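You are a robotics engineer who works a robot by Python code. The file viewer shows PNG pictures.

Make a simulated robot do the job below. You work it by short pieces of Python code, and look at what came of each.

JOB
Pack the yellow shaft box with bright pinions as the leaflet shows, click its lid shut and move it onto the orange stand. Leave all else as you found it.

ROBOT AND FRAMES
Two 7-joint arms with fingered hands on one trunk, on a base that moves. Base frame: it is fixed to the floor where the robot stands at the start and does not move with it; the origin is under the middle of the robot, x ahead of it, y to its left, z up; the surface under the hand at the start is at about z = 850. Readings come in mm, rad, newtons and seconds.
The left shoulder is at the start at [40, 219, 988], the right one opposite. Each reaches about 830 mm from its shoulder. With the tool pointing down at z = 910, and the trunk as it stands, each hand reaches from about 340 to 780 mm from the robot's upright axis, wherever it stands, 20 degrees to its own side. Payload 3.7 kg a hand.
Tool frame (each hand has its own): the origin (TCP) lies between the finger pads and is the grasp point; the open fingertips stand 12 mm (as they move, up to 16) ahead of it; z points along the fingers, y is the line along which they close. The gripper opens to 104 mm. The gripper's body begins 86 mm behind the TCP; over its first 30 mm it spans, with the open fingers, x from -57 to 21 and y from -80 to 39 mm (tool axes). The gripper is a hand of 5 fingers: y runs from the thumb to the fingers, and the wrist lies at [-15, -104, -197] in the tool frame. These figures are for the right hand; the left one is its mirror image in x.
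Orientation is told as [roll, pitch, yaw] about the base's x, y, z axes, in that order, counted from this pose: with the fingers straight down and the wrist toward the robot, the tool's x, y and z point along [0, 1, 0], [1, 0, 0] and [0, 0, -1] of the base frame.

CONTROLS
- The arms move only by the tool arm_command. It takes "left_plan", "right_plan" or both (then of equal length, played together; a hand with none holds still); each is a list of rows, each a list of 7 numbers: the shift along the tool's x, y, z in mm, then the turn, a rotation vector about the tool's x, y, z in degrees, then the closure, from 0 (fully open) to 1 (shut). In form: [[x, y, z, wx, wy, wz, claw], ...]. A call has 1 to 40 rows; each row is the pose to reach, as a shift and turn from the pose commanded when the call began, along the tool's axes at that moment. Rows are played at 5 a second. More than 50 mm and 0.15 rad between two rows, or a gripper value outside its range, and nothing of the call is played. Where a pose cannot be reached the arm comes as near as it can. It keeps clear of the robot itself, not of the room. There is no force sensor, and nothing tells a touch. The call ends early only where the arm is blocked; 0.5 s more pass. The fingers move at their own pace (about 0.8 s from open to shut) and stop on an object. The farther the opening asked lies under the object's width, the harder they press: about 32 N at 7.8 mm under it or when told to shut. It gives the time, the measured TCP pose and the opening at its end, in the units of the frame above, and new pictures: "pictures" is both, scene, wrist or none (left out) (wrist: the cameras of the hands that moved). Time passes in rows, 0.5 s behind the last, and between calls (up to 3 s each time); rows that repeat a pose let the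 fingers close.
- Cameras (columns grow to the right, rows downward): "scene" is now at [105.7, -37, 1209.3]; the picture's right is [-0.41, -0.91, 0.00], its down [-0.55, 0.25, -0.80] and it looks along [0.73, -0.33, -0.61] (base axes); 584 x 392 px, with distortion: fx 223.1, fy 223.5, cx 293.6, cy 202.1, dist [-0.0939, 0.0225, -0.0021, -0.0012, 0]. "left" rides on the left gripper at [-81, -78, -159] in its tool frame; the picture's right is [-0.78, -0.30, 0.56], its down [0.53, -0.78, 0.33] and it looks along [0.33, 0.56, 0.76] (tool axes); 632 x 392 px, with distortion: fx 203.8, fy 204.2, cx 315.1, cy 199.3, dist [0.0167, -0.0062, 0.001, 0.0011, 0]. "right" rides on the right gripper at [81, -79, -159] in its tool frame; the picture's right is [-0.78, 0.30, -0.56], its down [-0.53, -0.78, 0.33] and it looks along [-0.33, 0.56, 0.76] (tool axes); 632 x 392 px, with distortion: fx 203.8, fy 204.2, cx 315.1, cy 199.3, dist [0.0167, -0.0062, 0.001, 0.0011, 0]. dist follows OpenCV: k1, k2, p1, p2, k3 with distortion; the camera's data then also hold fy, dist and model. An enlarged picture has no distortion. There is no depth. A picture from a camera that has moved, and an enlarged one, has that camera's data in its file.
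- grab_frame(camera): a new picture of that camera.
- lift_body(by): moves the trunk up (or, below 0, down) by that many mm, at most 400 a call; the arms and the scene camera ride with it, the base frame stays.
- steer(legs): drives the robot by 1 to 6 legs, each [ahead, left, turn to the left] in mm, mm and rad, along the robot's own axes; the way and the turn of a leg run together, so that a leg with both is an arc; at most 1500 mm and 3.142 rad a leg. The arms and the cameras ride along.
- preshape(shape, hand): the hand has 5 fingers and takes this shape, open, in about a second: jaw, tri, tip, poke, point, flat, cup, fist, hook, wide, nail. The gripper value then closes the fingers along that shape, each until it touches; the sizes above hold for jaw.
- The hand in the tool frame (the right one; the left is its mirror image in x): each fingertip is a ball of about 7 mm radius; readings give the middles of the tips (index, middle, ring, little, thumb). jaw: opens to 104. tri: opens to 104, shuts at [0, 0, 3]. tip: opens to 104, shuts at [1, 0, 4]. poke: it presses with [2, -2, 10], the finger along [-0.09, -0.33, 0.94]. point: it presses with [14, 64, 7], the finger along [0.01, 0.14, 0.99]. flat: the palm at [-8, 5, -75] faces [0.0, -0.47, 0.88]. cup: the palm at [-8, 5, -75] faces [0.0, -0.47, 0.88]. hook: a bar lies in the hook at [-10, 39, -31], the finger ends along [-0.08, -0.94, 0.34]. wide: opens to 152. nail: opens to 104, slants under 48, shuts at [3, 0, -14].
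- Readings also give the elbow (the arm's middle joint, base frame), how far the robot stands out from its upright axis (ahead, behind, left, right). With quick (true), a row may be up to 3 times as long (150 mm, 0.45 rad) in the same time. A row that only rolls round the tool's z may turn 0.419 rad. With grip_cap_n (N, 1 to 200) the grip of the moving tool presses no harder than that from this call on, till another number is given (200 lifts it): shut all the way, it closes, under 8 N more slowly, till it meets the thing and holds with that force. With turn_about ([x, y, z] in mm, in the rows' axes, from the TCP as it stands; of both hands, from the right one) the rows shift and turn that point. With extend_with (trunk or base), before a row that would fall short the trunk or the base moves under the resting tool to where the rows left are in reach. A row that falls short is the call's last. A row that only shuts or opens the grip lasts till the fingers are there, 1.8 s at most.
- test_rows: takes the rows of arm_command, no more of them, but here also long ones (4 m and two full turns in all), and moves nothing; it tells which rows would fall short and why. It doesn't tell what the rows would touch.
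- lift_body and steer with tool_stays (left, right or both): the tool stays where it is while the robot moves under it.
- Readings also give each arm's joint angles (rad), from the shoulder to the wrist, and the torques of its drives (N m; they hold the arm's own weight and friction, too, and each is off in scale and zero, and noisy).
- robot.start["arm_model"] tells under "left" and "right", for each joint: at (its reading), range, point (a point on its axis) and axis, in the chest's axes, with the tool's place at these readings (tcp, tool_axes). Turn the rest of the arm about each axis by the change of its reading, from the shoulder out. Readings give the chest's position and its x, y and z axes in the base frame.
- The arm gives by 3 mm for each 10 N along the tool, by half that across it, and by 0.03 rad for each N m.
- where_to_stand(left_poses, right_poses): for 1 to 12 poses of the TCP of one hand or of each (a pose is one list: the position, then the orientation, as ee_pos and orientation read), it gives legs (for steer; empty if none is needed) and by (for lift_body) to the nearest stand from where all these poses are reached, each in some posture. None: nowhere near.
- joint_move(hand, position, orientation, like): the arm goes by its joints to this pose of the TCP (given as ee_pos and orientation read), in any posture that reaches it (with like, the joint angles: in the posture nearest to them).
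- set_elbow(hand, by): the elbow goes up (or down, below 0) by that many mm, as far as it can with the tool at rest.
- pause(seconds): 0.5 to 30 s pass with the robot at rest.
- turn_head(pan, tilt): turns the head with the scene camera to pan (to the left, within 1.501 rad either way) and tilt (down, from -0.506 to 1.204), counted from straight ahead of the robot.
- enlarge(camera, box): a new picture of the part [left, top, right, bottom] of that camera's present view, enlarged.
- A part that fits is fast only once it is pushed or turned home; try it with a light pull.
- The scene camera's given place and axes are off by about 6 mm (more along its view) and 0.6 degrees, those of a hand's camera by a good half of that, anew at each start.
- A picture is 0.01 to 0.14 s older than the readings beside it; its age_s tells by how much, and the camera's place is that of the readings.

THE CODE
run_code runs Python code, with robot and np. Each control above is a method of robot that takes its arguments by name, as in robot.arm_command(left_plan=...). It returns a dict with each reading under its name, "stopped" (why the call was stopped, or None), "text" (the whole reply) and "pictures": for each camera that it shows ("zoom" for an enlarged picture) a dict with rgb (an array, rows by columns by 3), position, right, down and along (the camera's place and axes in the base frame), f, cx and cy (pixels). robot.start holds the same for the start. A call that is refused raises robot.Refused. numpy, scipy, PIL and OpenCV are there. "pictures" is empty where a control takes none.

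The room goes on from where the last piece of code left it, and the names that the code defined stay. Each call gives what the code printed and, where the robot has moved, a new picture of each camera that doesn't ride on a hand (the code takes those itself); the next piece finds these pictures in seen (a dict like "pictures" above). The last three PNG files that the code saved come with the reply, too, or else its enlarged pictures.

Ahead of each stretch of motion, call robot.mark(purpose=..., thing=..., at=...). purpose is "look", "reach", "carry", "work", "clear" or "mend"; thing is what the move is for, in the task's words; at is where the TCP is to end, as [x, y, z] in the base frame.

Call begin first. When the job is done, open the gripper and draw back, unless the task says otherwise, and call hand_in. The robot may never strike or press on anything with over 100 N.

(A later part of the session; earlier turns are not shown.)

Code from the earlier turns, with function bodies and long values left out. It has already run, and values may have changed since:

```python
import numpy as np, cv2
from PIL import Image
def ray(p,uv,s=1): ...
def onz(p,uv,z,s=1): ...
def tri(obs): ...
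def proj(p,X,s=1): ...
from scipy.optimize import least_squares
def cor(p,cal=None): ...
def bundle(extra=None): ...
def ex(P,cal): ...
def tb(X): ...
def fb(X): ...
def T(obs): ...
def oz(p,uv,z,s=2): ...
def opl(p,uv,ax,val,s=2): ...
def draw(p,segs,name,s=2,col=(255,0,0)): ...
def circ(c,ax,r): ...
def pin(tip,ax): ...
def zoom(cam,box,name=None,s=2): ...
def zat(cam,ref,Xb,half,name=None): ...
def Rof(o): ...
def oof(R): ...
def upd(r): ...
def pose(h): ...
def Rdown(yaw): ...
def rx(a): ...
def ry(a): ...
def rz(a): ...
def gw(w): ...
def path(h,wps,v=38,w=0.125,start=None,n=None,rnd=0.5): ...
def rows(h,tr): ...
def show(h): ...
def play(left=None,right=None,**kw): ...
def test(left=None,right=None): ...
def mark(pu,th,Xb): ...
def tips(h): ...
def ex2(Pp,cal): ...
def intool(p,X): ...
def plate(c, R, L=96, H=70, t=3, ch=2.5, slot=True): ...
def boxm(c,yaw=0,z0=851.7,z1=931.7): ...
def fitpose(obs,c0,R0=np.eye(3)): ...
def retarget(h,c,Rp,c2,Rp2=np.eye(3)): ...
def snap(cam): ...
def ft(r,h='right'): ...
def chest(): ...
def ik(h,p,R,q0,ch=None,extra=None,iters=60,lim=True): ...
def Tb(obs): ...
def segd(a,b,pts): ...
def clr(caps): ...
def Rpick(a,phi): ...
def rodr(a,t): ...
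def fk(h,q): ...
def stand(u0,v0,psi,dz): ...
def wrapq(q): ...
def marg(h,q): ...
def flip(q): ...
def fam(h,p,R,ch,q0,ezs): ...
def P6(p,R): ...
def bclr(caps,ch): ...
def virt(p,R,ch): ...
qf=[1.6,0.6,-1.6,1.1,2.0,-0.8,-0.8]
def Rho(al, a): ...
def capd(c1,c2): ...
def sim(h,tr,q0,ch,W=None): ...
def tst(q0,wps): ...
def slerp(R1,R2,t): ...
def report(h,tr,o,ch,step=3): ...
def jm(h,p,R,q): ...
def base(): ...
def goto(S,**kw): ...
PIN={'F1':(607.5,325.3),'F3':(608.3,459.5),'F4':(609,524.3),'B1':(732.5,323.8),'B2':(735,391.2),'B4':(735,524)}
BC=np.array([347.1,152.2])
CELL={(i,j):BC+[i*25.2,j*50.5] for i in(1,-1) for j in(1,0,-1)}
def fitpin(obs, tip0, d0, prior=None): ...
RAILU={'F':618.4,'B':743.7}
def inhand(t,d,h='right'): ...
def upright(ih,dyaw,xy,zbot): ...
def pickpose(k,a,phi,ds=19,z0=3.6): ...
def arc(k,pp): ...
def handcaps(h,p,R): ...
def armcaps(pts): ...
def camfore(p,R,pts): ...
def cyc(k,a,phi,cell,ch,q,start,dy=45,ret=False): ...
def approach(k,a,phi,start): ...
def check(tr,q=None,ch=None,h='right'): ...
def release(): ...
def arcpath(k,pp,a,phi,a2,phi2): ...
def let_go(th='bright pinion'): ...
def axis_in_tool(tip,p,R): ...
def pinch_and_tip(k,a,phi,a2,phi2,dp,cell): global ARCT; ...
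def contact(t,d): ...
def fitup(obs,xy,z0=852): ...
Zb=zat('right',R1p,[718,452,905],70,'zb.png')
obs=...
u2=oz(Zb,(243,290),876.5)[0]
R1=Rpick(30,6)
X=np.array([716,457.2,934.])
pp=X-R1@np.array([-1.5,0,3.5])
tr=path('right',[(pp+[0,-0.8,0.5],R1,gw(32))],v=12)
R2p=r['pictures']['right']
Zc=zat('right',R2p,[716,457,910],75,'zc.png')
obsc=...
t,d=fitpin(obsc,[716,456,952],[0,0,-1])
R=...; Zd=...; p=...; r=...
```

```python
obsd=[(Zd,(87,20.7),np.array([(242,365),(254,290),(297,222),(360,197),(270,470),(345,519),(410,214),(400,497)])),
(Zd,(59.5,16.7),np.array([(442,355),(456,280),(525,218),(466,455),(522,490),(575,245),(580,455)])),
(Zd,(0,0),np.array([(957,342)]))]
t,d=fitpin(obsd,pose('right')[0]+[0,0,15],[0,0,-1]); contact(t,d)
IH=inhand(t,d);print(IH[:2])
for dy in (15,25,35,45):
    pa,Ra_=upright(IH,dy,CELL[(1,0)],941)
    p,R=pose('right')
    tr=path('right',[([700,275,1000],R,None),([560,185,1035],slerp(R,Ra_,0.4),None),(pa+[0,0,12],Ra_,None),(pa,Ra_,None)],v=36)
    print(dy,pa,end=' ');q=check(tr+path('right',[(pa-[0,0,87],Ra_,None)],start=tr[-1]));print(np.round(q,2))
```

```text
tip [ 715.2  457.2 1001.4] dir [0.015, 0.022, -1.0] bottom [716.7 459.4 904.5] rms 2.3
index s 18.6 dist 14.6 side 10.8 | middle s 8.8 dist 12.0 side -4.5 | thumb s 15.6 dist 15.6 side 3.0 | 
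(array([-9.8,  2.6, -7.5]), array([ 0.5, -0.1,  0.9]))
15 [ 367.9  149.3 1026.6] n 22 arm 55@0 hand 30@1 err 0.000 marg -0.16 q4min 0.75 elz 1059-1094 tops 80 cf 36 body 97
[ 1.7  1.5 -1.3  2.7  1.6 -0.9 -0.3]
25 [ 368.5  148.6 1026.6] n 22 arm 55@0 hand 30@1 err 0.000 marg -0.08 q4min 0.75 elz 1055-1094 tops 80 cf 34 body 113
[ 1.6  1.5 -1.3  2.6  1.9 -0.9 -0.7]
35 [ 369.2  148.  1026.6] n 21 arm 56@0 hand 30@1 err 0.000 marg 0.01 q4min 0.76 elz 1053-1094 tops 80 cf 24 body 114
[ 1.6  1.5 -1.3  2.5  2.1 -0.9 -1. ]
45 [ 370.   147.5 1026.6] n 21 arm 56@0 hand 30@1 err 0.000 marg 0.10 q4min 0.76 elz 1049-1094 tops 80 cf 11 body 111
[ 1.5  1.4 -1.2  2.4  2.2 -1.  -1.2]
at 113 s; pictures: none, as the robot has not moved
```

```python
cam=tb(cor(Zd)['position']); t2=cam+(t-cam)*0.982; contact(t2,d); IH=inhand(t2,d)
p,R=pose('right')
for dy in (38,43,48):
    pa,Ra_=upright(IH,dy,CELL[(1,0)],941)
    tr=path('right',[([700,275,1000],R,None),([560,185,1035],slerp(R,Ra_,0.55),None),(pa+[0,0,12],Ra_,None),(pa,Ra_,None)],v=36)
    full=tr+path('right',[(pa-[0,0,87],Ra_,None)],start=tr[-1])
    print(dy,pa,end=' ');q=check(full);print(np.round(q,2));print(test(right=full)[:400])
```

```text
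index s 20.0 dist 14.1 side 8.1 | middle s 10.2 dist 14.7 side -7.2 | thumb s 17.0 dist 13.6 side 0.3 | 
38 [ 370.5  150.8 1025.2] n 21 arm 56@0 hand 30@1 err 0.000 marg 0.04 q4min 0.76 elz 1051-1094 tops 79 cf 20 body 114
[ 1.5  1.4 -1.2  2.5  2.1 -0.9 -1.1]
every row is in reach
right fingertips at the last pose, as now bent (base frame): [[389.0, 34.0, 928.0], [403.0, 40.0, 938.0], [392.0, 13.0, 1004.0], [400.0, 14.0, 1014.0], [404.0, 13.0, 931.0]]
43 [ 370.6  150.6 1025.2] n 21 arm 56@0 hand 30@1 err 0.000 marg 0.08 q4min 0.76 elz 1049-1094 tops 77 cf 14 body 113
[ 1.5  1.4 -1.2  2.4  2.2 -1.  -1.2]
every row is in reach
right fingertips at the last pose, as now bent (base frame): [[389.0, 33.0, 928.0], [402.0, 40.0, 938.0], [393.0, 12.0, 1004.0], [401.0, 14.0, 1014.0], [406.0, 13.0, 931.0]]
48 [ 370.8  150.5 1025.2] n 21 arm 56@0 hand 30@1 err 0.000 marg 0.13 q4min 0.76 elz 1046-1094 tops 76 cf 7 body 112
[ 1.5  1.4 -1.2  2.4  2.2 -1.  -1.3]
every row is in reach
right fingertips at the last pose, as now bent (base frame): [[388.0, 32.0, 928.0], [401.0, 41.0, 938.0], [394.0, 12.0, 1004.0], [402.0, 14.0, 1014.0], [407.0, 13.0, 931.0]]
at 113 s; pictures: scene
```

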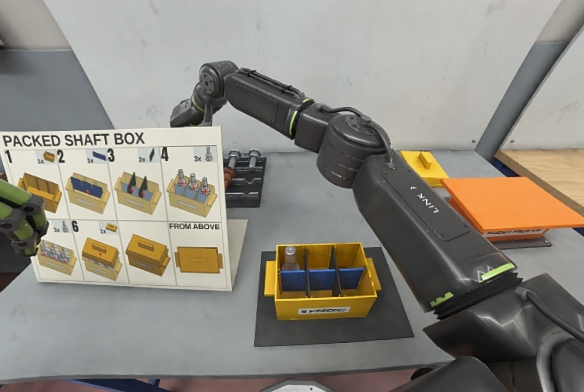

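```python
pa,Ra_=upright(IH,44,CELL[(1,0)],941)
tr=path('right',[([700,275,1000],R,None),([560,185,1035],slerp(R,Ra_,0.55),None),(pa+[0,0,12],Ra_,None),(pa,Ra_,None)],v=34)
check(tr)
r=play(right=tr,pictures='both');print(ft(r))
Sp=r['pictures']['scene'];Rp=r['pictures']['right']
def held(IH):
    p,R=pose('right');return p+R@IH[0],R@IH[1]
def cellm(c,z=924.5): return [np.array([[*(CELL[c]+[i*23.75,j*23.75]),z] for i,j in[(1,1),(1,-1),(-1,-1),(-1,1),(1,1)]])]
t,d=held(IH)
Ze=zat('scene',Sp,[*CELL[(1,0)],960],62);draw(Ze,pin(t,d)+cellm((1,0))+boxm(BC)[:1],'ze.png')
Zf=zat('right',Rp,[*CELL[(1,0)],965],110);draw(Zf,pin(t,d)+cellm((1,0))+boxm(BC)[:1],'zf.png')
print(t,d,t+97*d)
```

```text
n 18 arm 55@0 hand 30@1 err 0.000 marg 0.22 q4min 0.75 elz 1068-1094 tops 77 cf 13 body 113
right pos [ 369.1  152.1 1022.7] x [-0.658, -0.576, -0.486] z [0.299, 0.392, -0.87] w 10.9 elbow [ 336.7 -250.4 1066.6] q [1.68, 1.31, -1.06, 2.31, 2.34, -1.17, -1.06]
   err [-1.6  1.5 -2.5] [0.6 0.1 0.1]
(10.9, [[8.9, 9.2, 4.2], [-9.4, 13.8, 4.1], [-0.3, -13.5, 2.7]])
[ 370.7  153.5 1035.5] [-0.  0. -1.] [370.5 154.5 938.5]
at 117 s; pictures: scene, ze.png, zf.png
```

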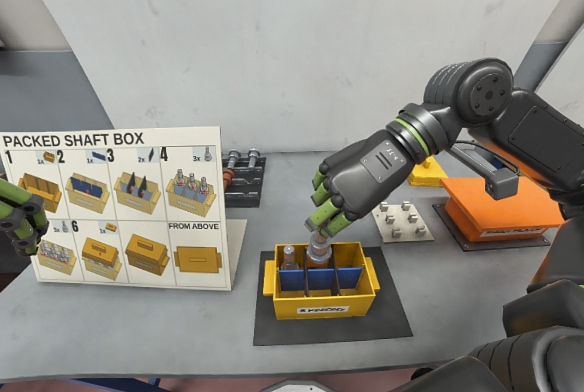

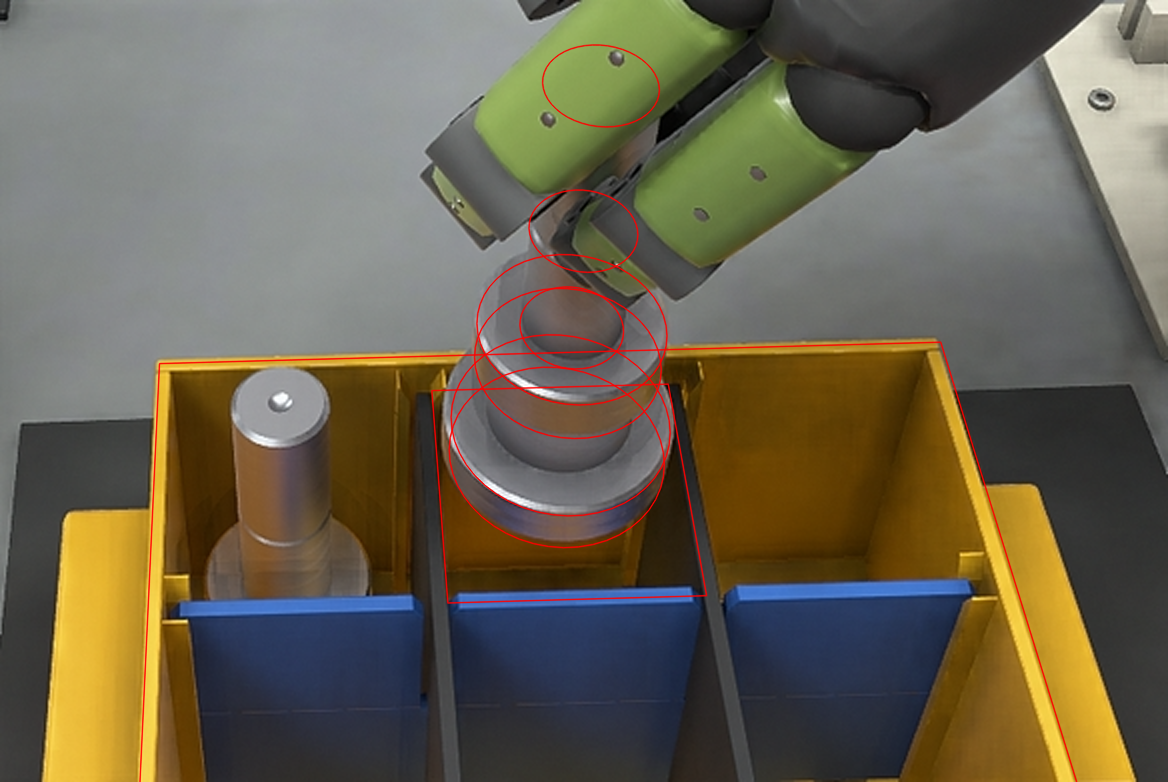

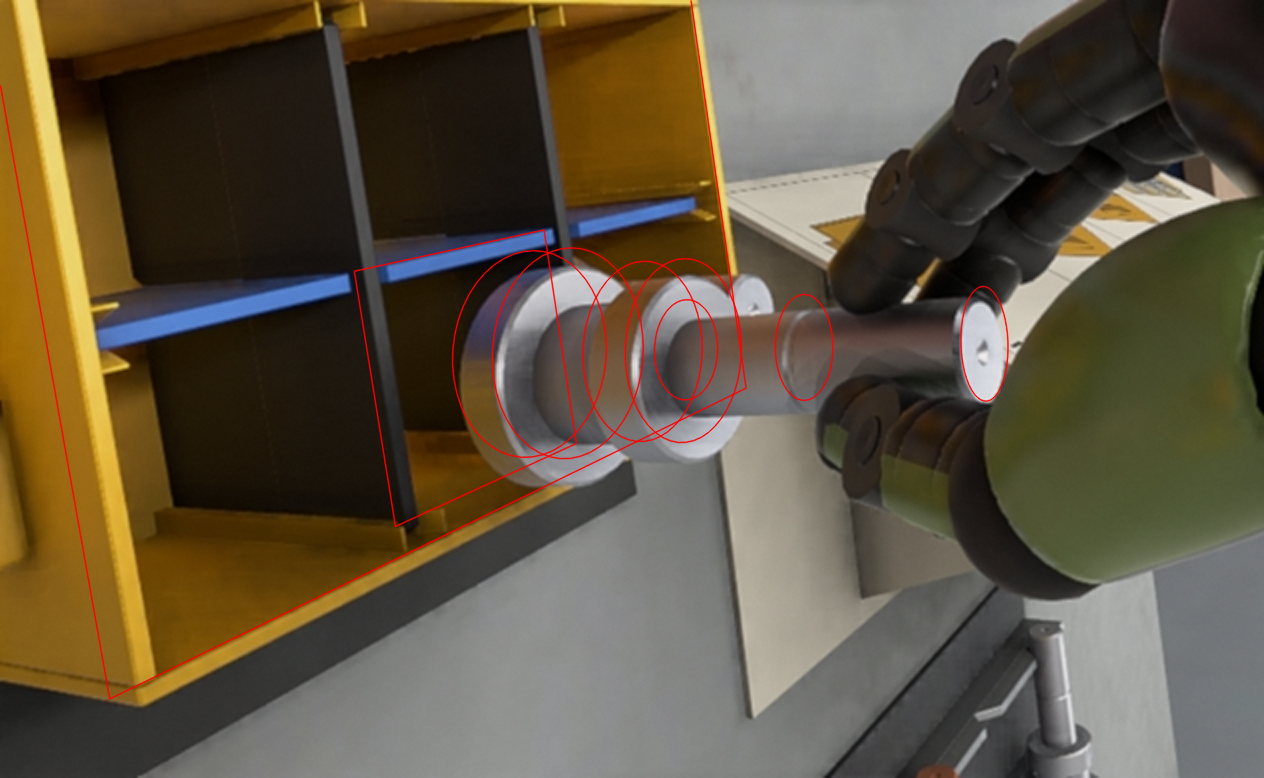

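```python
def alignpic(p,pairs):
    q=cor(p)
    def f(x): return np.concatenate([proj(q,fb(np.array(X)-x),2)[0]-uv for X,uv in pairs])
    s=least_squares(f,np.zeros(3)+.1,diff_step=None);print('cam shift',np.round(s.x,1),'res',np.round(s.fun).tolist())
    p2=dict(p);p2['position']=np.array(p['position'])+fb(s.x);return p2
Zf2=alignpic(Zf,[((348.6,128.45,924.5),(385,280)),((348.6,175.95,924.5),(553,243)),((396,128.45,924.5),(414,520)),((399.1,74.2,931.7),(140,704)),((348.6,77.5,924.5),(100,348))])
obs=[(Zf2,(87,20.7),np.array([(495,375),(505,320),(540,275),(575,264),(515,450),(572,486),(620,465)])),
(Zf2,(59.5,16.7),np.array([(629,365),(641,310),(685,276),(647,440),(685,461),(725,440)])),
(Zf2,(0,0),np.array([(983,352)])),
(Ze,(87,20.7),np.array([(443,425),(470,480),(520,508),(570,514),(630,497),(673,430)])),
(Ze,(59.5,16.7),np.array([(475,325),(500,375),(570,402),(635,383),(668,335)]))]
t3,d3=fitpin(obs,t,d)
t4,d4=fitpin([(Zf if o[0] is Zf2 else o[0],)+o[1:] for o in obs],t,d)
print(CELL[(1,0)])
```

```text
cam shift [-3.3 -6.7  2.6] res [-7.0, 2.0, 6.0, -3.0, 4.0, 9.0, 11.0, -9.0, -13.0, 2.0]
tip [ 370.8  153.8 1032.7] dir [0.034, -0.0, -0.999] bottom [374.  153.8 935.7] rms 4.4
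tip [ 372.1  153.8 1034.8] dir [0.027, 0.017, -0.999] bottom [374.8 155.5 937.9] rms 5.9
[372.3 152.2]
at 117 s; pictures: none, as the robot has not moved
```

```python
tm=np.array([371.2,153.8,1034]);dm=np.array([0.028,0.005,-1]);dm/=np.linalg.norm(dm)
IH=inhand(tm,dm)
pa,Ra_=upright(IH,0,CELL[(1,0)]+[-0.3,0],934)
print(pa)
tr=path('right',[(pa,Ra_,None),(pa-[0,0,24],Ra_,None)],v=11)
r=play(right=tr,pictures='both');print(ft(r))
Sp=r['pictures']['scene'];Rp=r['pictures']['right']
t,d=held(IH)
Ze=zat('scene',Sp,[*CELL[(1,0)],940],62);draw(Ze,pin(t,d),'ze.png')
Zf=zat('right',Rp,[*CELL[(1,0)],950],110);draw(Zf,pin(t,d),'zf.png')
print(t,d,t+97*d)
```

```text
[ 369.6  150.4 1019.8]
right pos [370.4 149.3 996.1] x [-0.668, -0.582, -0.463] z [0.276, 0.384, -0.881] w 11.7 elbow [ 330.3 -255.8 1058.5] q [1.61, 1.35, -1.09, 2.34, 2.31, -1.13, -1.11]
   err [ 0.9 -1.2  0.3] [-0.3 -0.2  0.1]
(11.7, [[8.9, 9.2, 4.2], [-9.4, 13.8, 4.1], [-0.3, -13.5, 2.7]])
[ 372.8  151.1 1007.3] [ 0. -0. -1.] [373.1 150.6 910.3]
at 118 s; pictures: scene, ze.png, zf.png
```

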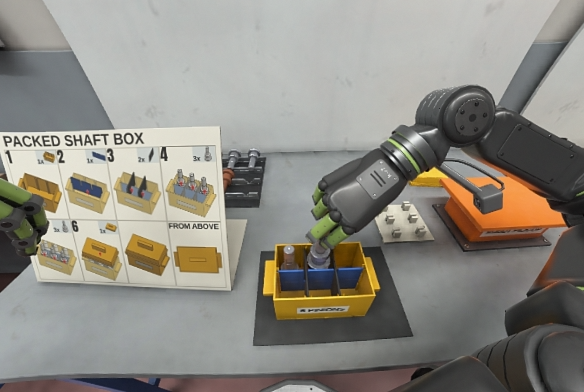

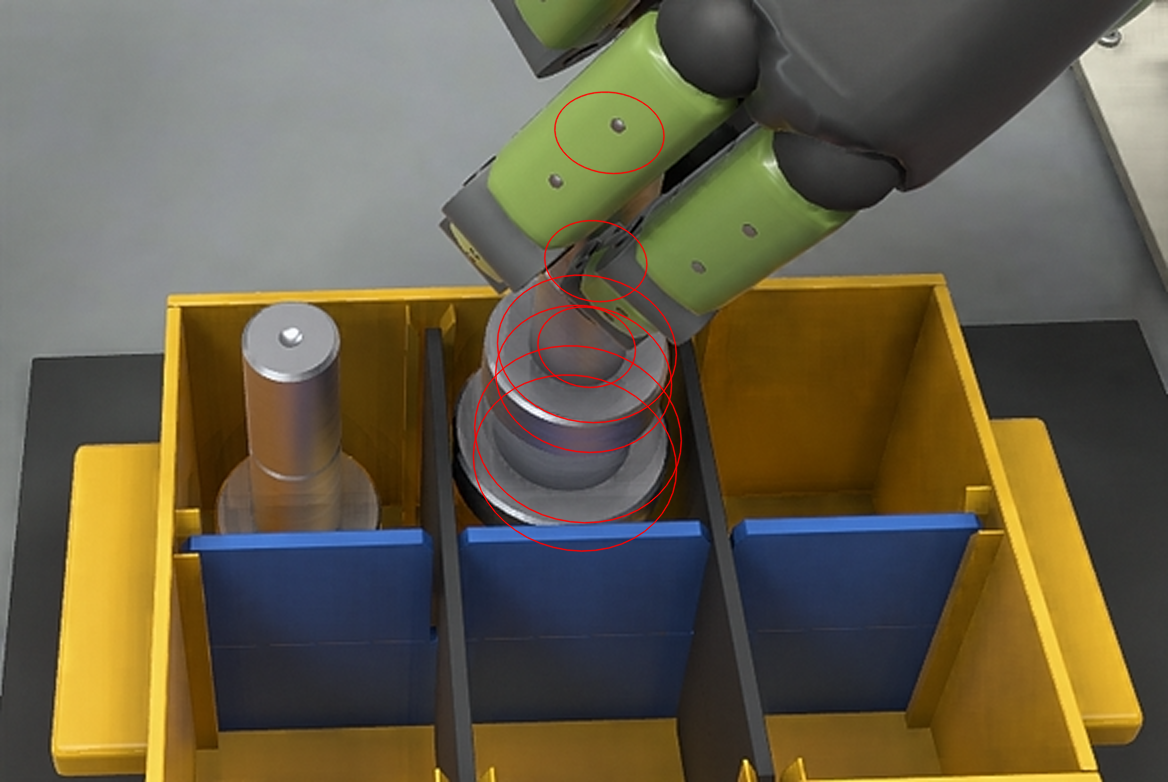

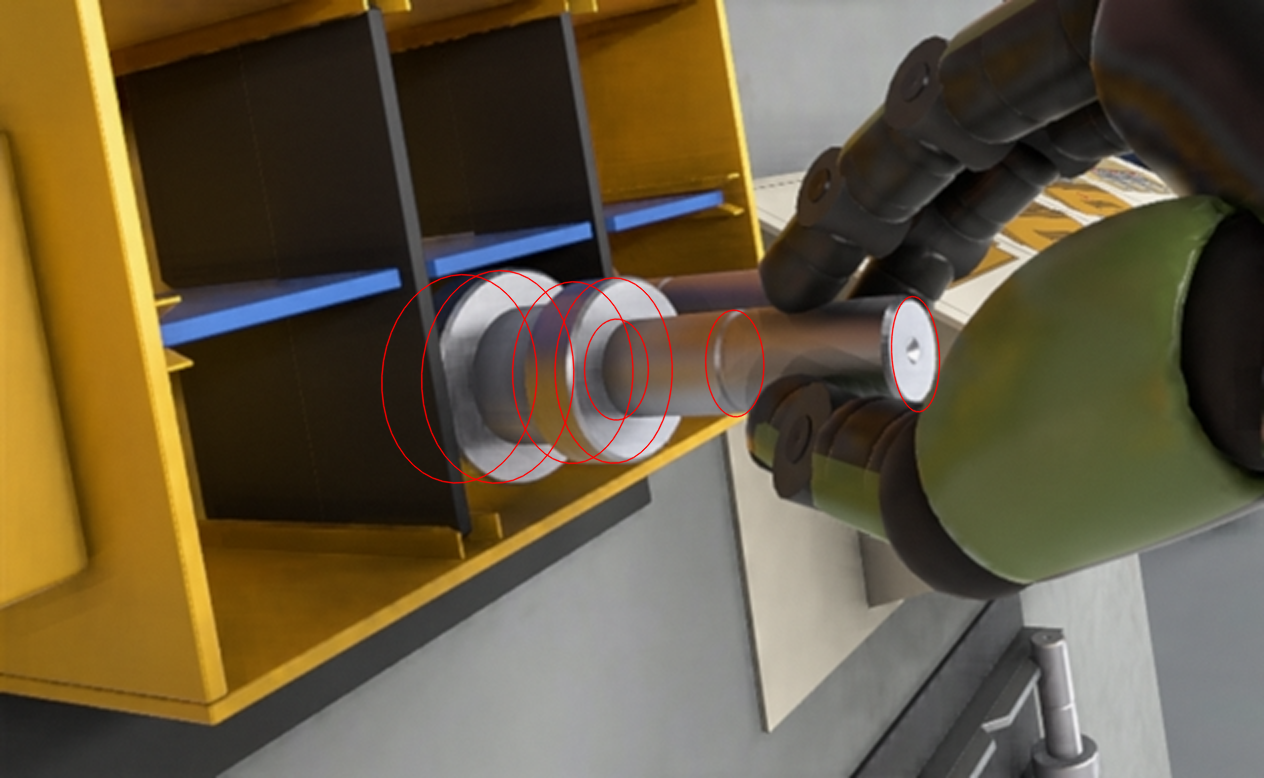

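```python
p,R=pose('right')
r=play(right=path('right',[([p[0]-0.3,p[1]+0.5,940.0],R,None)],v=17),pictures='both');print(ft(r))
Sp=r['pictures']['scene'];Rp=r['pictures']['right']
t,d=held(IH)
Zf=zat('right',Rp,[*CELL[(1,0)],930],110);draw(Zf,pin(t,d),'zf.png');print(t,t+97*d)
# montage of the lying pinions' tips in earlier hand pictures
def montage(X,names,out,half=60):
    tiles=[];info=[]
    for n in names:
        pz=globals()[n];q=cor(pz);H,W=pz['rgb'].shape[:2]
        if (fb(X)-q['position'])@q['along']<50: continue
        uv=proj(q,fb(X),2)[0]
        if not(10<uv[0]<2*W-10 and 10<uv[1]<2*H-10): continue
        im=cv2.resize(pz['rgb'],None,fx=2,fy=2,interpolation=cv2.INTER_CUBIC);im=cv2.copyMakeBorder(im,half,half,half,half,0)
        x0,y0=int(round(uv[0])),int(round(uv[1]));t_=cv2.resize(im[y0:y0+2*half,x0:x0+2*half],None,fx=2,fy=2,interpolation=cv2.INTER_CUBIC).copy()
        cv2.circle(t_,(2*half,2*half),3,(255,0,0),1);cv2.putText(t_,n,(2,14),0,0.5,(255,255,0),1)
        tiles.append(t_);info.append((n,x0,y0));print(len(info)-1,n,np.round(tb(q['position'])),'f',round(pz['f']))
    while len(tiles)%5: tiles.append(np.zeros_like(tiles[0]))
    Image.fromarray(np.vstack([np.hstack(tiles[i:i+5]) for i in range(0,len(tiles),5)])).save(out);return info
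NM=['ZR%d'%i for i in range(20,35)]+['R0','Za','Zb','Zc','Zd']
I1=montage(np.array([*PIN['B1'],877]),NM,'m1.png');I4=montage(np.array([*PIN['B4'],877]),NM,'m4.png')
```

```text
right pos [371.  149.2 941.1] x [-0.669, -0.58, -0.465] z [0.28, 0.383, -0.88] w 11.7 elbow [ 315.6 -267.8 1047.8] q [1.46, 1.41, -1.16, 2.4, 2.21, -1.02, -1.21]
   err [ 0.8 -0.5  1.1] [-0.  -0.2 -0.2]
(11.7, [[8.9, 9.2, 4.2], [-9.4, 13.8, 4.1], [-0.3, -13.5, 2.7]])
[373.4 151.1 952.3] [373.9 150.6 855.3]
0 ZR20 [ 531.  128. 1113.] f 675
1 ZR21 [ 542.  231. 1010.] f 680
2 ZR22 [ 542.  230. 1033.] f 610
3 ZR23 [ 542.  230. 1033.] f 919
4 ZR24 [ 539.  229. 1005.] f 615
5 ZR25 [ 540.  227. 1004.] f 614
6 ZR26 [511. 234. 994.] f 610
7 ZR27 [ 522.  234. 1023.] f 615
8 ZR28 [ 573.  237. 1098.] f 559
0 ZR20 [ 531.  128. 1113.] f 675
1 ZR31 [525. 347. 992.] f 614
2 ZR32 [ 534.  353. 1018.] f 588
3 ZR33 [ 538.  358. 1025.] f 588
4 ZR34 [ 568.  359. 1038.] f 583
5 R0 [ 568.  359. 1038.] f 204
6 Zc [ 568.  362. 1023.] f 857
7 Zd [ 566.  363. 1075.] f 858
at 120 s; pictures: scene, zf.png, m1.png, m4.png
```

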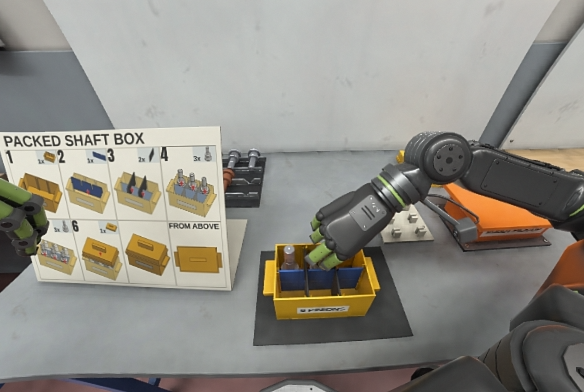

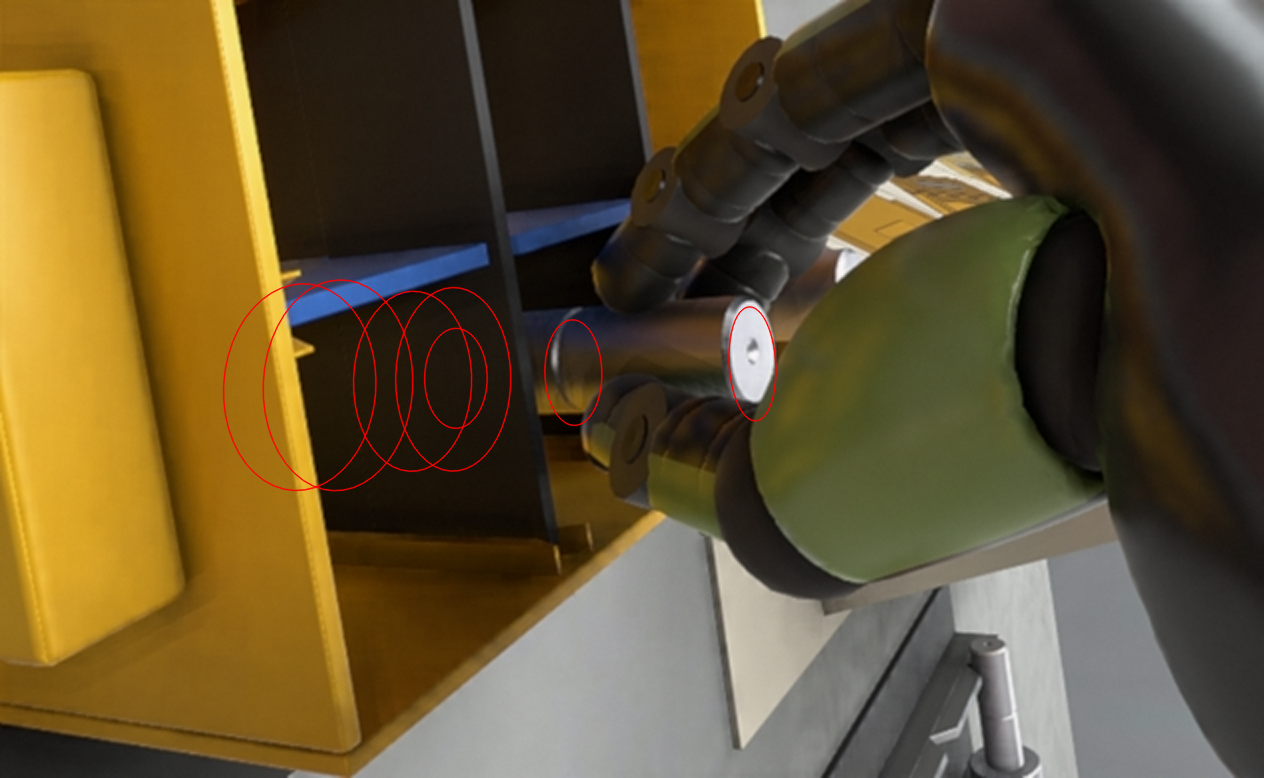

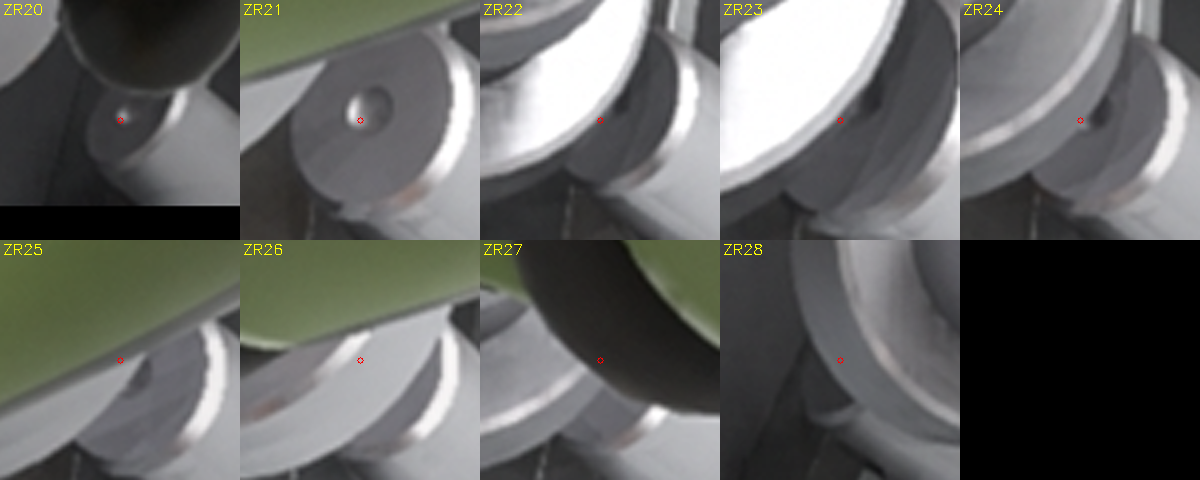

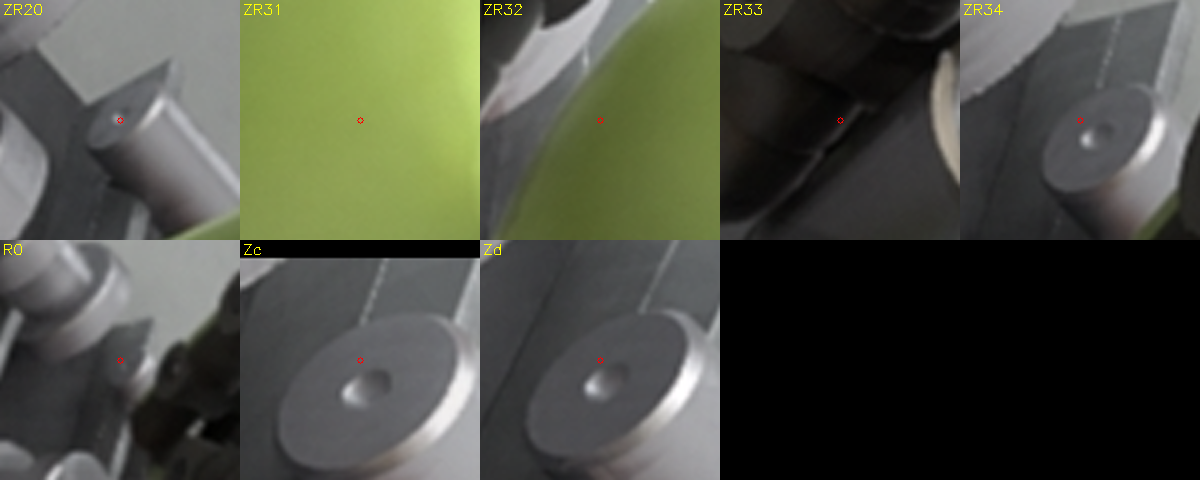

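```python
def ob(I,offs): return [(globals()[I[i][0]],(I[i][1]+o[0]/2,I[i][2]+o[1]/2)) for i,o in offs.items()]
print('B1',T(ob(I1,{0:(6,-6),1:(10,-12),4:(15,-10)})))
print('B4',T(ob(I4,{0:(2,-3),4:(17,14),6:(5,28),7:(6,20)})))
print('B4 close only',T(ob(I4,{4:(17,14),6:(5,28),7:(6,20)})))
I2=montage(np.array([*PIN['B2'],877]),NM+['Zf'],'m2.png');IF=montage(np.array([*PIN['F4'],877]),NM,'mf.png');I3=montage(np.array([*PIN['F3'],877]),NM[:12],'m3.png')
```

```text
B1 (array([732.4, 324.6, 878.2]), [0.4, 0.3, 0.5])
B4 (array([733.1, 519.6, 880.7]), [0.8, 1.0, 0.7, 0.4])
B4 close only (array([735.7, 521.9, 878.5]), [0.9, 0.7, 0.4])
0 ZR20 [ 531.  128. 1113.] f 675
1 ZR21 [ 542.  231. 1010.] f 680
2 ZR22 [ 542.  230. 1033.] f 610
3 ZR23 [ 542.  230. 1033.] f 919
4 ZR24 [ 539.  229. 1005.] f 615
5 ZR25 [ 540.  227. 1004.] f 614
6 ZR26 [511. 234. 994.] f 610
7 ZR27 [ 522.  234. 1023.] f 615
8 ZR28 [ 573.  237. 1098.] f 559
9 R0 [ 568.  359. 1038.] f 204
0 ZR20 [ 531.  128. 1113.] f 675
1 ZR29 [ 365.   69. 1151.] f 516
2 R0 [ 568.  359. 1038.] f 204
0 ZR20 [ 531.  128. 1113.] f 675
1 ZR29 [ 365.   69. 1151.] f 516
2 ZR31 [525. 347. 992.] f 614
at 120 s; pictures: m2.png, mf.png, m3.png
```

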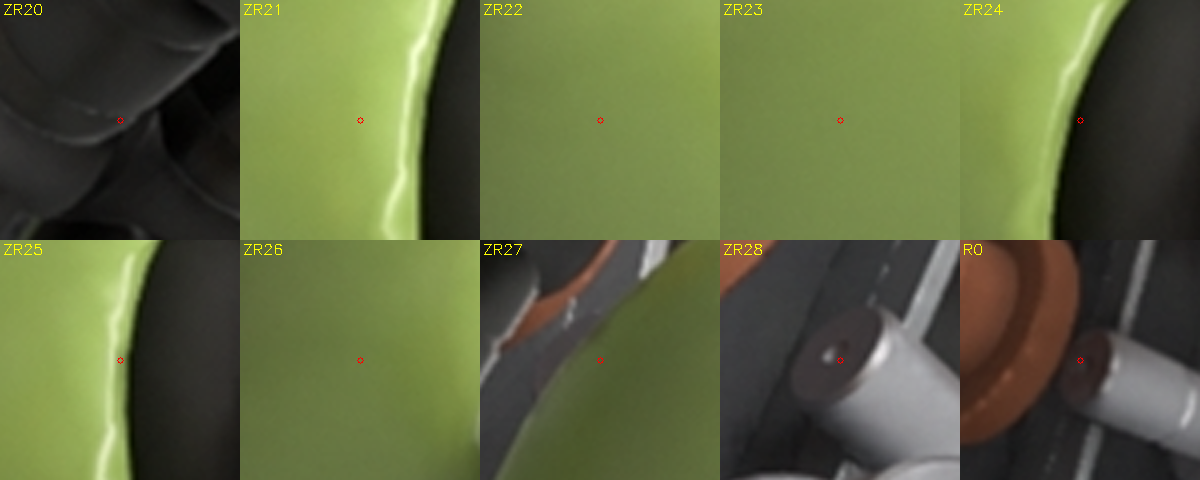

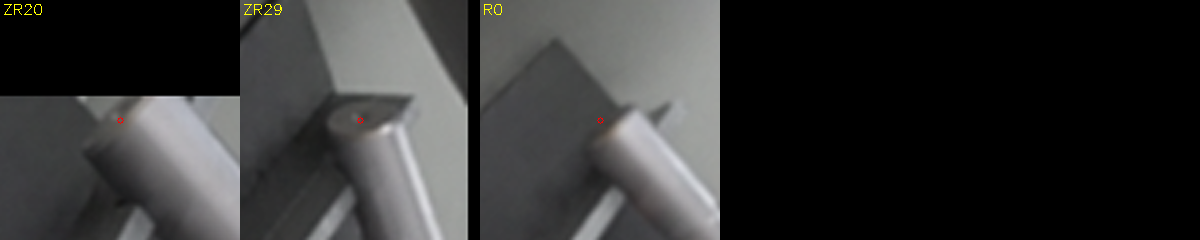

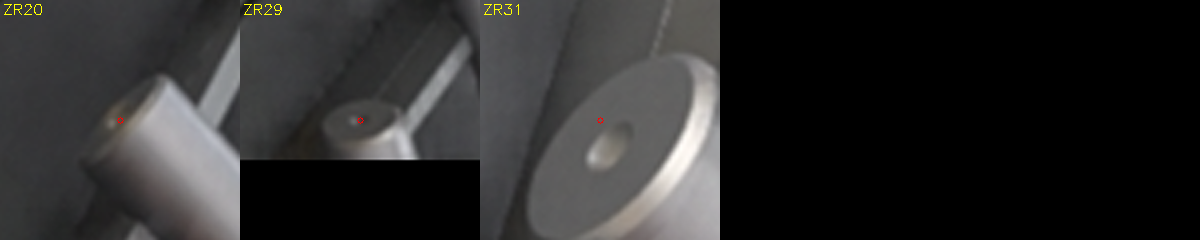

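```python
PIN.update({'B1':(732.4,324.6),'B2':(734.5,390.3),'B4':(734.8,521.7),'F4':(608.5,522.5)})
def pickpose(k,a,phi,ds=19.5,z0=3.6):
    R=Rpick(a,phi);return np.array([RAILU[k[0]]+ds,PIN[k][1],878.6])-z0*R[:,2],R
print(RAILU)
def evalpick(k,S,a,phi,a2,phi2,elz=None,dz=59):
    ch=stand(*S,dz);pp,R=pickpose(k,a,phi)
    q,e,pts=ik('right',pp,R,qf,ch,extra=elz or 1045)
    if e>1e-3: q,e,pts=ik('right',pp,R,qf,ch)
    tr=[(pp,R,1)]+arcpath(k,pp,a,phi,a2,phi2)
    print(k,S,a,phi,a2,phi2,end=' ');return check(tr,q,ch)
for S in [(39,196,19.1),(45,220,24),(38,245,30)]:
    for a,a2 in[(22,22),(22,30),(22,38)]:
        evalpick('B1',S,a,5,a2,8)
for S in [(45,220,24),(38,245,30),(35,315,33)]:
    for a,a2 in[(22,22),(22,30),(22,38)]:
        evalpick('B2',S,a,5,a2,8)
```

```text
{'F': 618.4, 'B': 743.7}
B1 (39, 196, 19.1) 22 5 22 8 n 15 arm 100@6 hand 32@14 err 0.087 marg -0.29 q4min -0.26 elz 1045-1123 tops 65 cf -5 body 420
B1 (39, 196, 19.1) 22 5 30 8 n 15 arm 108@13 hand 39@14 err 0.004 marg 0.10 q4min 0.13 elz 1045-1098 tops 69 cf 17 body 420
B1 (39, 196, 19.1) 22 5 38 8 n 15 arm 123@2 hand 47@14 err 0.000 marg 0.61 q4min 0.65 elz 1045-1083 tops 69 cf 27 body 420
B1 (45, 220, 24) 22 5 22 8 n 15 arm 82@14 hand 32@14 err 0.000 marg 0.34 q4min 0.37 elz 1044-1096 tops 68 cf 10 body 401
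B1 (45, 220, 24) 22 5 30 8 n 15 arm 107@14 hand 39@14 err 0.000 marg 0.73 q4min 0.76 elz 1044-1085 tops 73 cf 27 body 401
B1 (45, 220, 24) 22 5 38 8 n 15 arm 123@2 hand 47@14 err 0.000 marg 0.93 q4min 0.96 elz 1044-1081 tops 73 cf 32 body 401
B1 (38, 245, 30) 22 5 22 8 n 15 arm 82@14 hand 32@14 err 0.000 marg 0.67 q4min 0.70 elz 1044-1088 tops 60 cf 16 body 398
B1 (38, 245, 30) 22 5 30 8 n 15 arm 107@14 hand 39@14 err 0.000 marg 0.92 q4min 0.95 elz 1044-1080 tops 61 cf 28 body 398
B1 (38, 245, 30) 22 5 38 8 n 15 arm 123@2 hand 47@14 err 0.000 marg 1.02 q4min 1.12 elz 1044-1076 tops 61 cf 33 body 398
B2 (45, 220, 24) 22 5 22 8 n 15 arm 91@7 hand 32@14 err 0.073 marg 0.06 q4min 0.09 elz 1044-1087 tops 52 cf 9 body 416
B2 (45, 220, 24) 22 5 30 8 n 15 arm 107@14 hand 39@14 err 0.000 marg 0.43 q4min 0.47 elz 1044-1090 tops 52 cf 26 body 416
B2 (45, 220, 24) 22 5 38 8 n 15 arm 123@2 hand 47@14 err 0.000 marg 0.72 q4min 0.75 elz 1044-1084 tops 52 cf 32 body 416
B2 (38, 245, 30) 22 5 22 8 n 15 arm 82@14 hand 32@14 err 0.000 marg 0.42 q4min 0.45 elz 1044-1094 tops 50 cf 15 body 407
B2 (38, 245, 30) 22 5 30 8 n 15 arm 107@14 hand 39@14 err 0.000 marg 0.76 q4min 0.79 elz 1044-1084 tops 50 cf 30 body 407
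B2 (38, 245, 30) 22 5 38 8 n 15 arm 123@2 hand 47@14 err 0.000 marg 0.95 q4min 0.98 elz 1044-1081 tops 50 cf 34 body 407
B2 (35, 315, 33) 22 5 22 8 n 15 arm 82@14 hand 32@14 err 0.000 marg 0.75 q4min 0.79 elz 1045-1085 tops 43 cf 17 body 398
B2 (35, 315, 33) 22 5 30 8 n 15 arm 107@14 hand 39@14 err 0.000 marg 0.98 q4min 1.02 elz 1045-1078 tops 43 cf 29 body 398
B2 (35, 315, 33) 22 5 38 8 n 15 arm 123@2 hand 47@14 err 0.000 marg 1.02 q4min 1.18 elz 1045-1073 tops 43 cf 33 body 398
at 120 s; pictures: none, as the robot has not moved
```

```python
tr0=release()
trA,pp,Rk=approach('B1',22,5,tr0[-1])
print(len(tr0),len(trA),pp)
q=check(tr0+trA); print(np.round(q,2))
arc=arcpath('B1',pp,22,5,36,8); q2=check(arc,q)
# onward to the back right cell with the hand slanted 25 degrees
for a_,dy in ((24,40),(24,48),(32,48)):
    Ri=rz(dy)@Rpick(a_,3);pa=np.r_[CELL[(1,-1)],1022]
    tr=path('right',[([720,250,1000],arc[-1][1],None),([560,165,1035],slerp(arc[-1][1],Ri,0.55),None),(pa,Ri,None),(pa-[0,0,90],Ri,None)],start=arc[-1],v=34)
    print(a_,dy,end=' ');print(np.round(check(tr,q2),2))
```

```text
4 19 [761.9 324.3 881.9]
n 23 arm 124@22 hand 74@22 err 0.000 marg 0.12 q4min 0.65 elz 1034-1064 tops 59 cf 16 body 116
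[ 1.5  0.3 -1.3  0.7  1.8 -1.  -1.1]
n 14 arm 123@1 hand 45@13 err 0.000 marg 0.57 q4min 0.60 elz 1036-1075 tops 61 cf 25 body 420
24 40 n 19 arm 137@0 hand 56@0 err 0.000 marg 0.11 q4min 0.77 elz 1051-1075 tops 73 cf 5 body 117
[ 1.5  1.6 -1.2  2.4  2.3 -1.1 -1.3]
24 48 n 19 arm 137@0 hand 56@0 err 0.000 marg 0.17 q4min 0.77 elz 1049-1073 tops 71 cf -5 body 117
[ 1.5  1.5 -1.2  2.3  2.3 -1.2 -1.4]
32 48 n 19 arm 137@0 hand 56@0 err 0.000 marg 0.11 q4min 0.77 elz 1052-1072 tops 68 cf -1 body 113
[ 1.5  1.6 -1.2  2.4  2.3 -1.1 -1.6]
at 120 s; pictures: none, as the robot has not moved
```

```python
k_=[i for i,x in enumerate(trA) if np.linalg.norm(x[0]-pp)<30][0]
trB=path('right',[([560,185,1000],slerp(tr0[-1][1],Rk,0.7),gw(32)),([pp[0]-40,270,955],Rk,None),(pp-26*Rk[:,2],None,gw(30))],start=tr0[-1],v=36)
check(tr0+trB)
mark('clear','bright pinion',tr0[-1][0])
r=play(right=tr0,pictures='scene');Sp=r['pictures']['scene']
Ze=zat('scene',Sp,[*CELL[(1,0)],930],62,'ze.png')
mark('reach','bright pinion',pp)
trB=path('right',[([560,185,1000],slerp(tr0[-1][1],Rk,0.7),gw(32)),([pp[0]-40,270,955],Rk,None),(pp-26*Rk[:,2],None,gw(30))],v=36)
r=play(right=trB,pictures='both');Rp=r['pictures']['right']
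tB=np.array([*PIN['B1'],878.6]);U_=np.array([1.,0,0])
Zg=zat('right',Rp,tB+[30,0,10],75);draw(Zg,pin(tB,U_)+[[x] for x in tips('right')[[0,1,4]]],'zg.png')
Ze=zat('scene',r['pictures']['scene'],[*CELL[(1,0)],930],62,'ze.png')
```

```text
n 19 arm 133@18 hand 83@18 err 0.000 marg 0.12 q4min 0.75 elz 1045-1064 tops 62 cf 16 body 116
right pos [369.3 149.1 975.3] x [-0.669, -0.58, -0.465] z [0.28, 0.383, -0.88] w 24.1 elbow [ 322.9 -260.4 1053.5] q [1.56, 1.38, -1.13, 2.37, 2.27, -1.09, -1.15]
   err [-1.6 -0.1 -1.6] [ 0. -0.  0.]
right pos [754.2 322.  906. ] x [-0.928, 0.035, -0.37] z [0.372, 0.079, -0.925] w 29.6 elbow [ 465.1   18.6 1047.4] q [1.56, 0.35, -1.35, 0.77, 1.76, -0.97, -1.03]
   err [ 2.1 -0.2  0.1] [-0.1  0.2 -0.2]
at 126 s; pictures: scene, zg.png, ze.png
```

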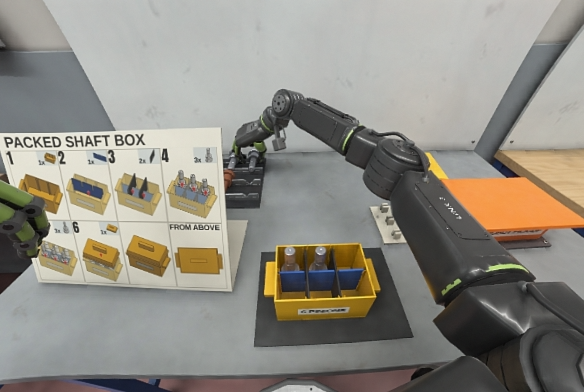

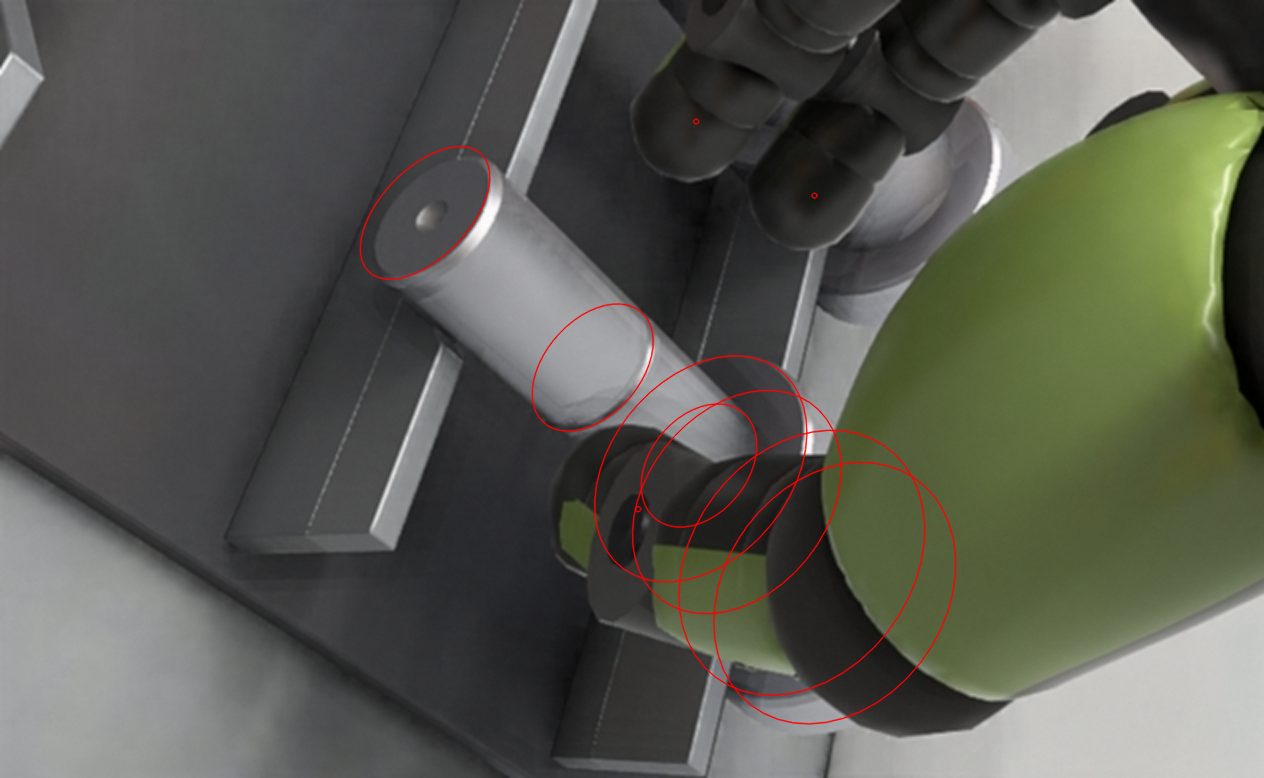

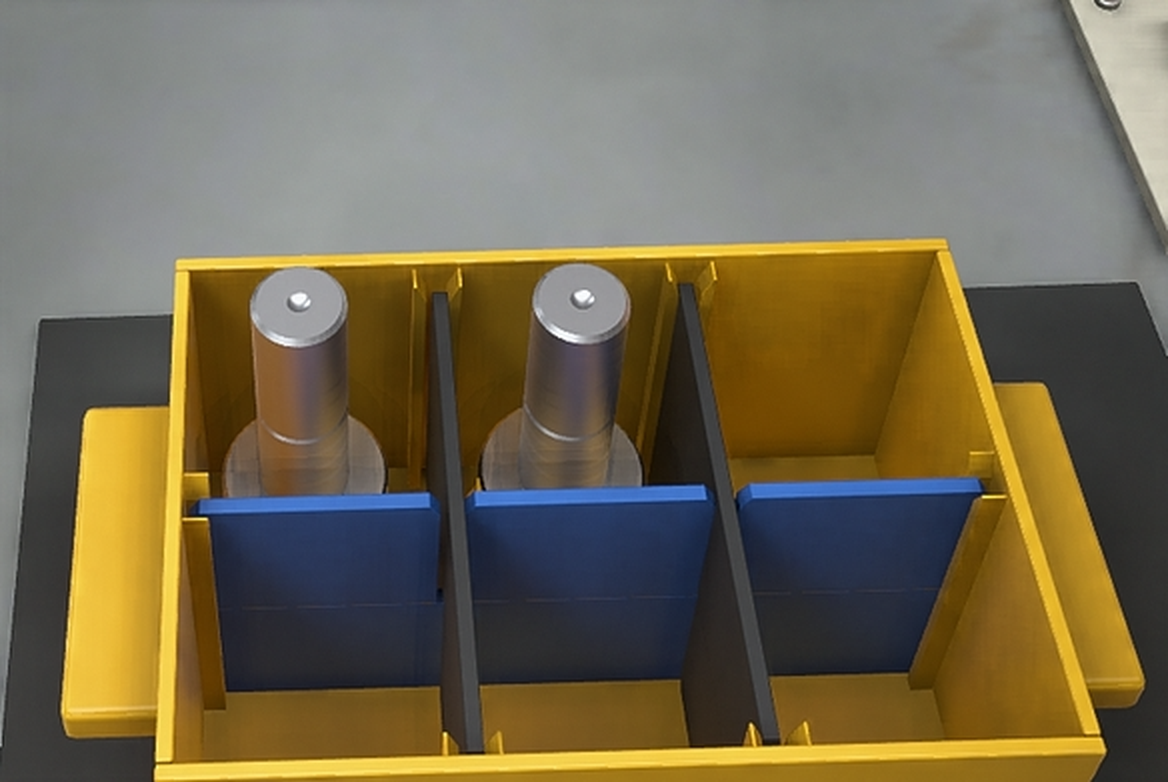

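```python
print(T(ob(I1,{0:(6,-6),1:(10,-12)})+[(Zg,(432,215))]))
print(oz(Zg,(432,215),878.6))
for z in (876.5,878,879.5): print(z,oz(Zg,(370,532),z),oz(Zg,(393,548),z),oz(Zg,(460,360),z),oz(Zg,(527,195),z),oz(Zg,(690,762),z),oz(Zg,(707,772),z))
Sp=r['pictures']['scene']
Zh=zat('scene',Sp,[750,320,885],30);draw(Zh,pin(tB,U_)+[[x] for x in tips('right')[[0,1,4]]],'zh.png')
print(ft(r))
```

```text
(array([734.6, 326. , 876.4]), [0.7, 0.1, 0.7])
[733.7 324.9 878.6]
876.5 [743.8 291.5 876.5] [747.6 291.5 876.5] [747.3 314.3 876.5] [748.2 338.2 876.5] [808.6 291.5 876.5] [812.7 291.7 876.5]
878 [742.4 290.8 878. ] [746.3 290.8 878. ] [745.9 313.4 878. ] [746.9 337.  878. ] [806.5 290.8 878. ] [810.6 291.1 878. ]
879.5 [741.1 290.1 879.5] [744.9 290.2 879.5] [744.6 312.5 879.5] [745.5 335.8 879.5] [804.5 290.1 879.5] [808.5 290.4 879.5]
(29.6, [[9.1, 22.1, 4.3], [-9.4, 23.1, 4.7], [-0.4, -23.0, 3.3]])
at 126 s; pictures: zh.png
```

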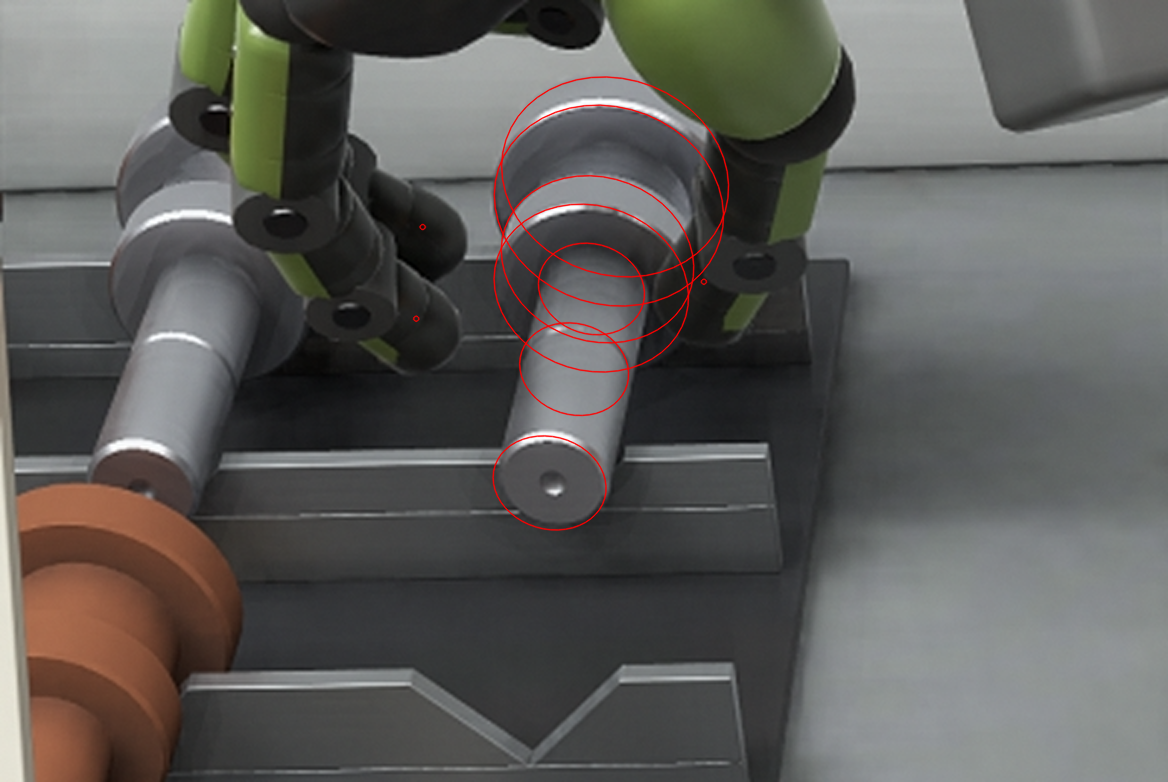

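```python
PIN['B1']=(733.2,324.8);tB=np.array([*PIN['B1'],878.3])
pp,Rk=pickpose('B1',22,5,ds=20.5);pp[2]-=0.3
r=play(right=path('right',[(pp,Rk,gw(27))],v=12),pictures='both');Rp=r['pictures']['right'];Sp=r['pictures']['scene']
Zg=zat('right',Rp,tB+[30,0,10],75);draw(Zg,pin(tB,U_)+[[x] for x in tips('right')[[0,1,4]]],'zg.png')
Zh=zat('scene',Sp,[750,320,885],30);draw(Zh,pin(tB,U_)+[[x] for x in tips('right')[[0,1,4]]],'zh.png')
contact(tB,U_);print(tips('right')[[0,1,4]])
```

```text
right pos [760.8 323.7 880.5] x [-0.926, 0.033, -0.377] z [0.379, 0.076, -0.922] w 27.7 elbow [ 463.4   28.7 1036.5] q [1.52, 0.31, -1.34, 0.7, 1.76, -0.94, -1.09]
   err [-2.1 -0.8 -1.1] [-0.2 -0.2 -0.1]
index s 20.2 dist 20.5 side 4.8 | middle s 37.4 dist 20.7 side -1.5 | thumb s 28.9 dist 22.2 side 1.0 | 
[[753.4 345.1 875.2]
 [770.6 345.2 881.5]
 [762.1 302.8 875.5]]
at 127 s; pictures: scene, zg.png, zh.png
```

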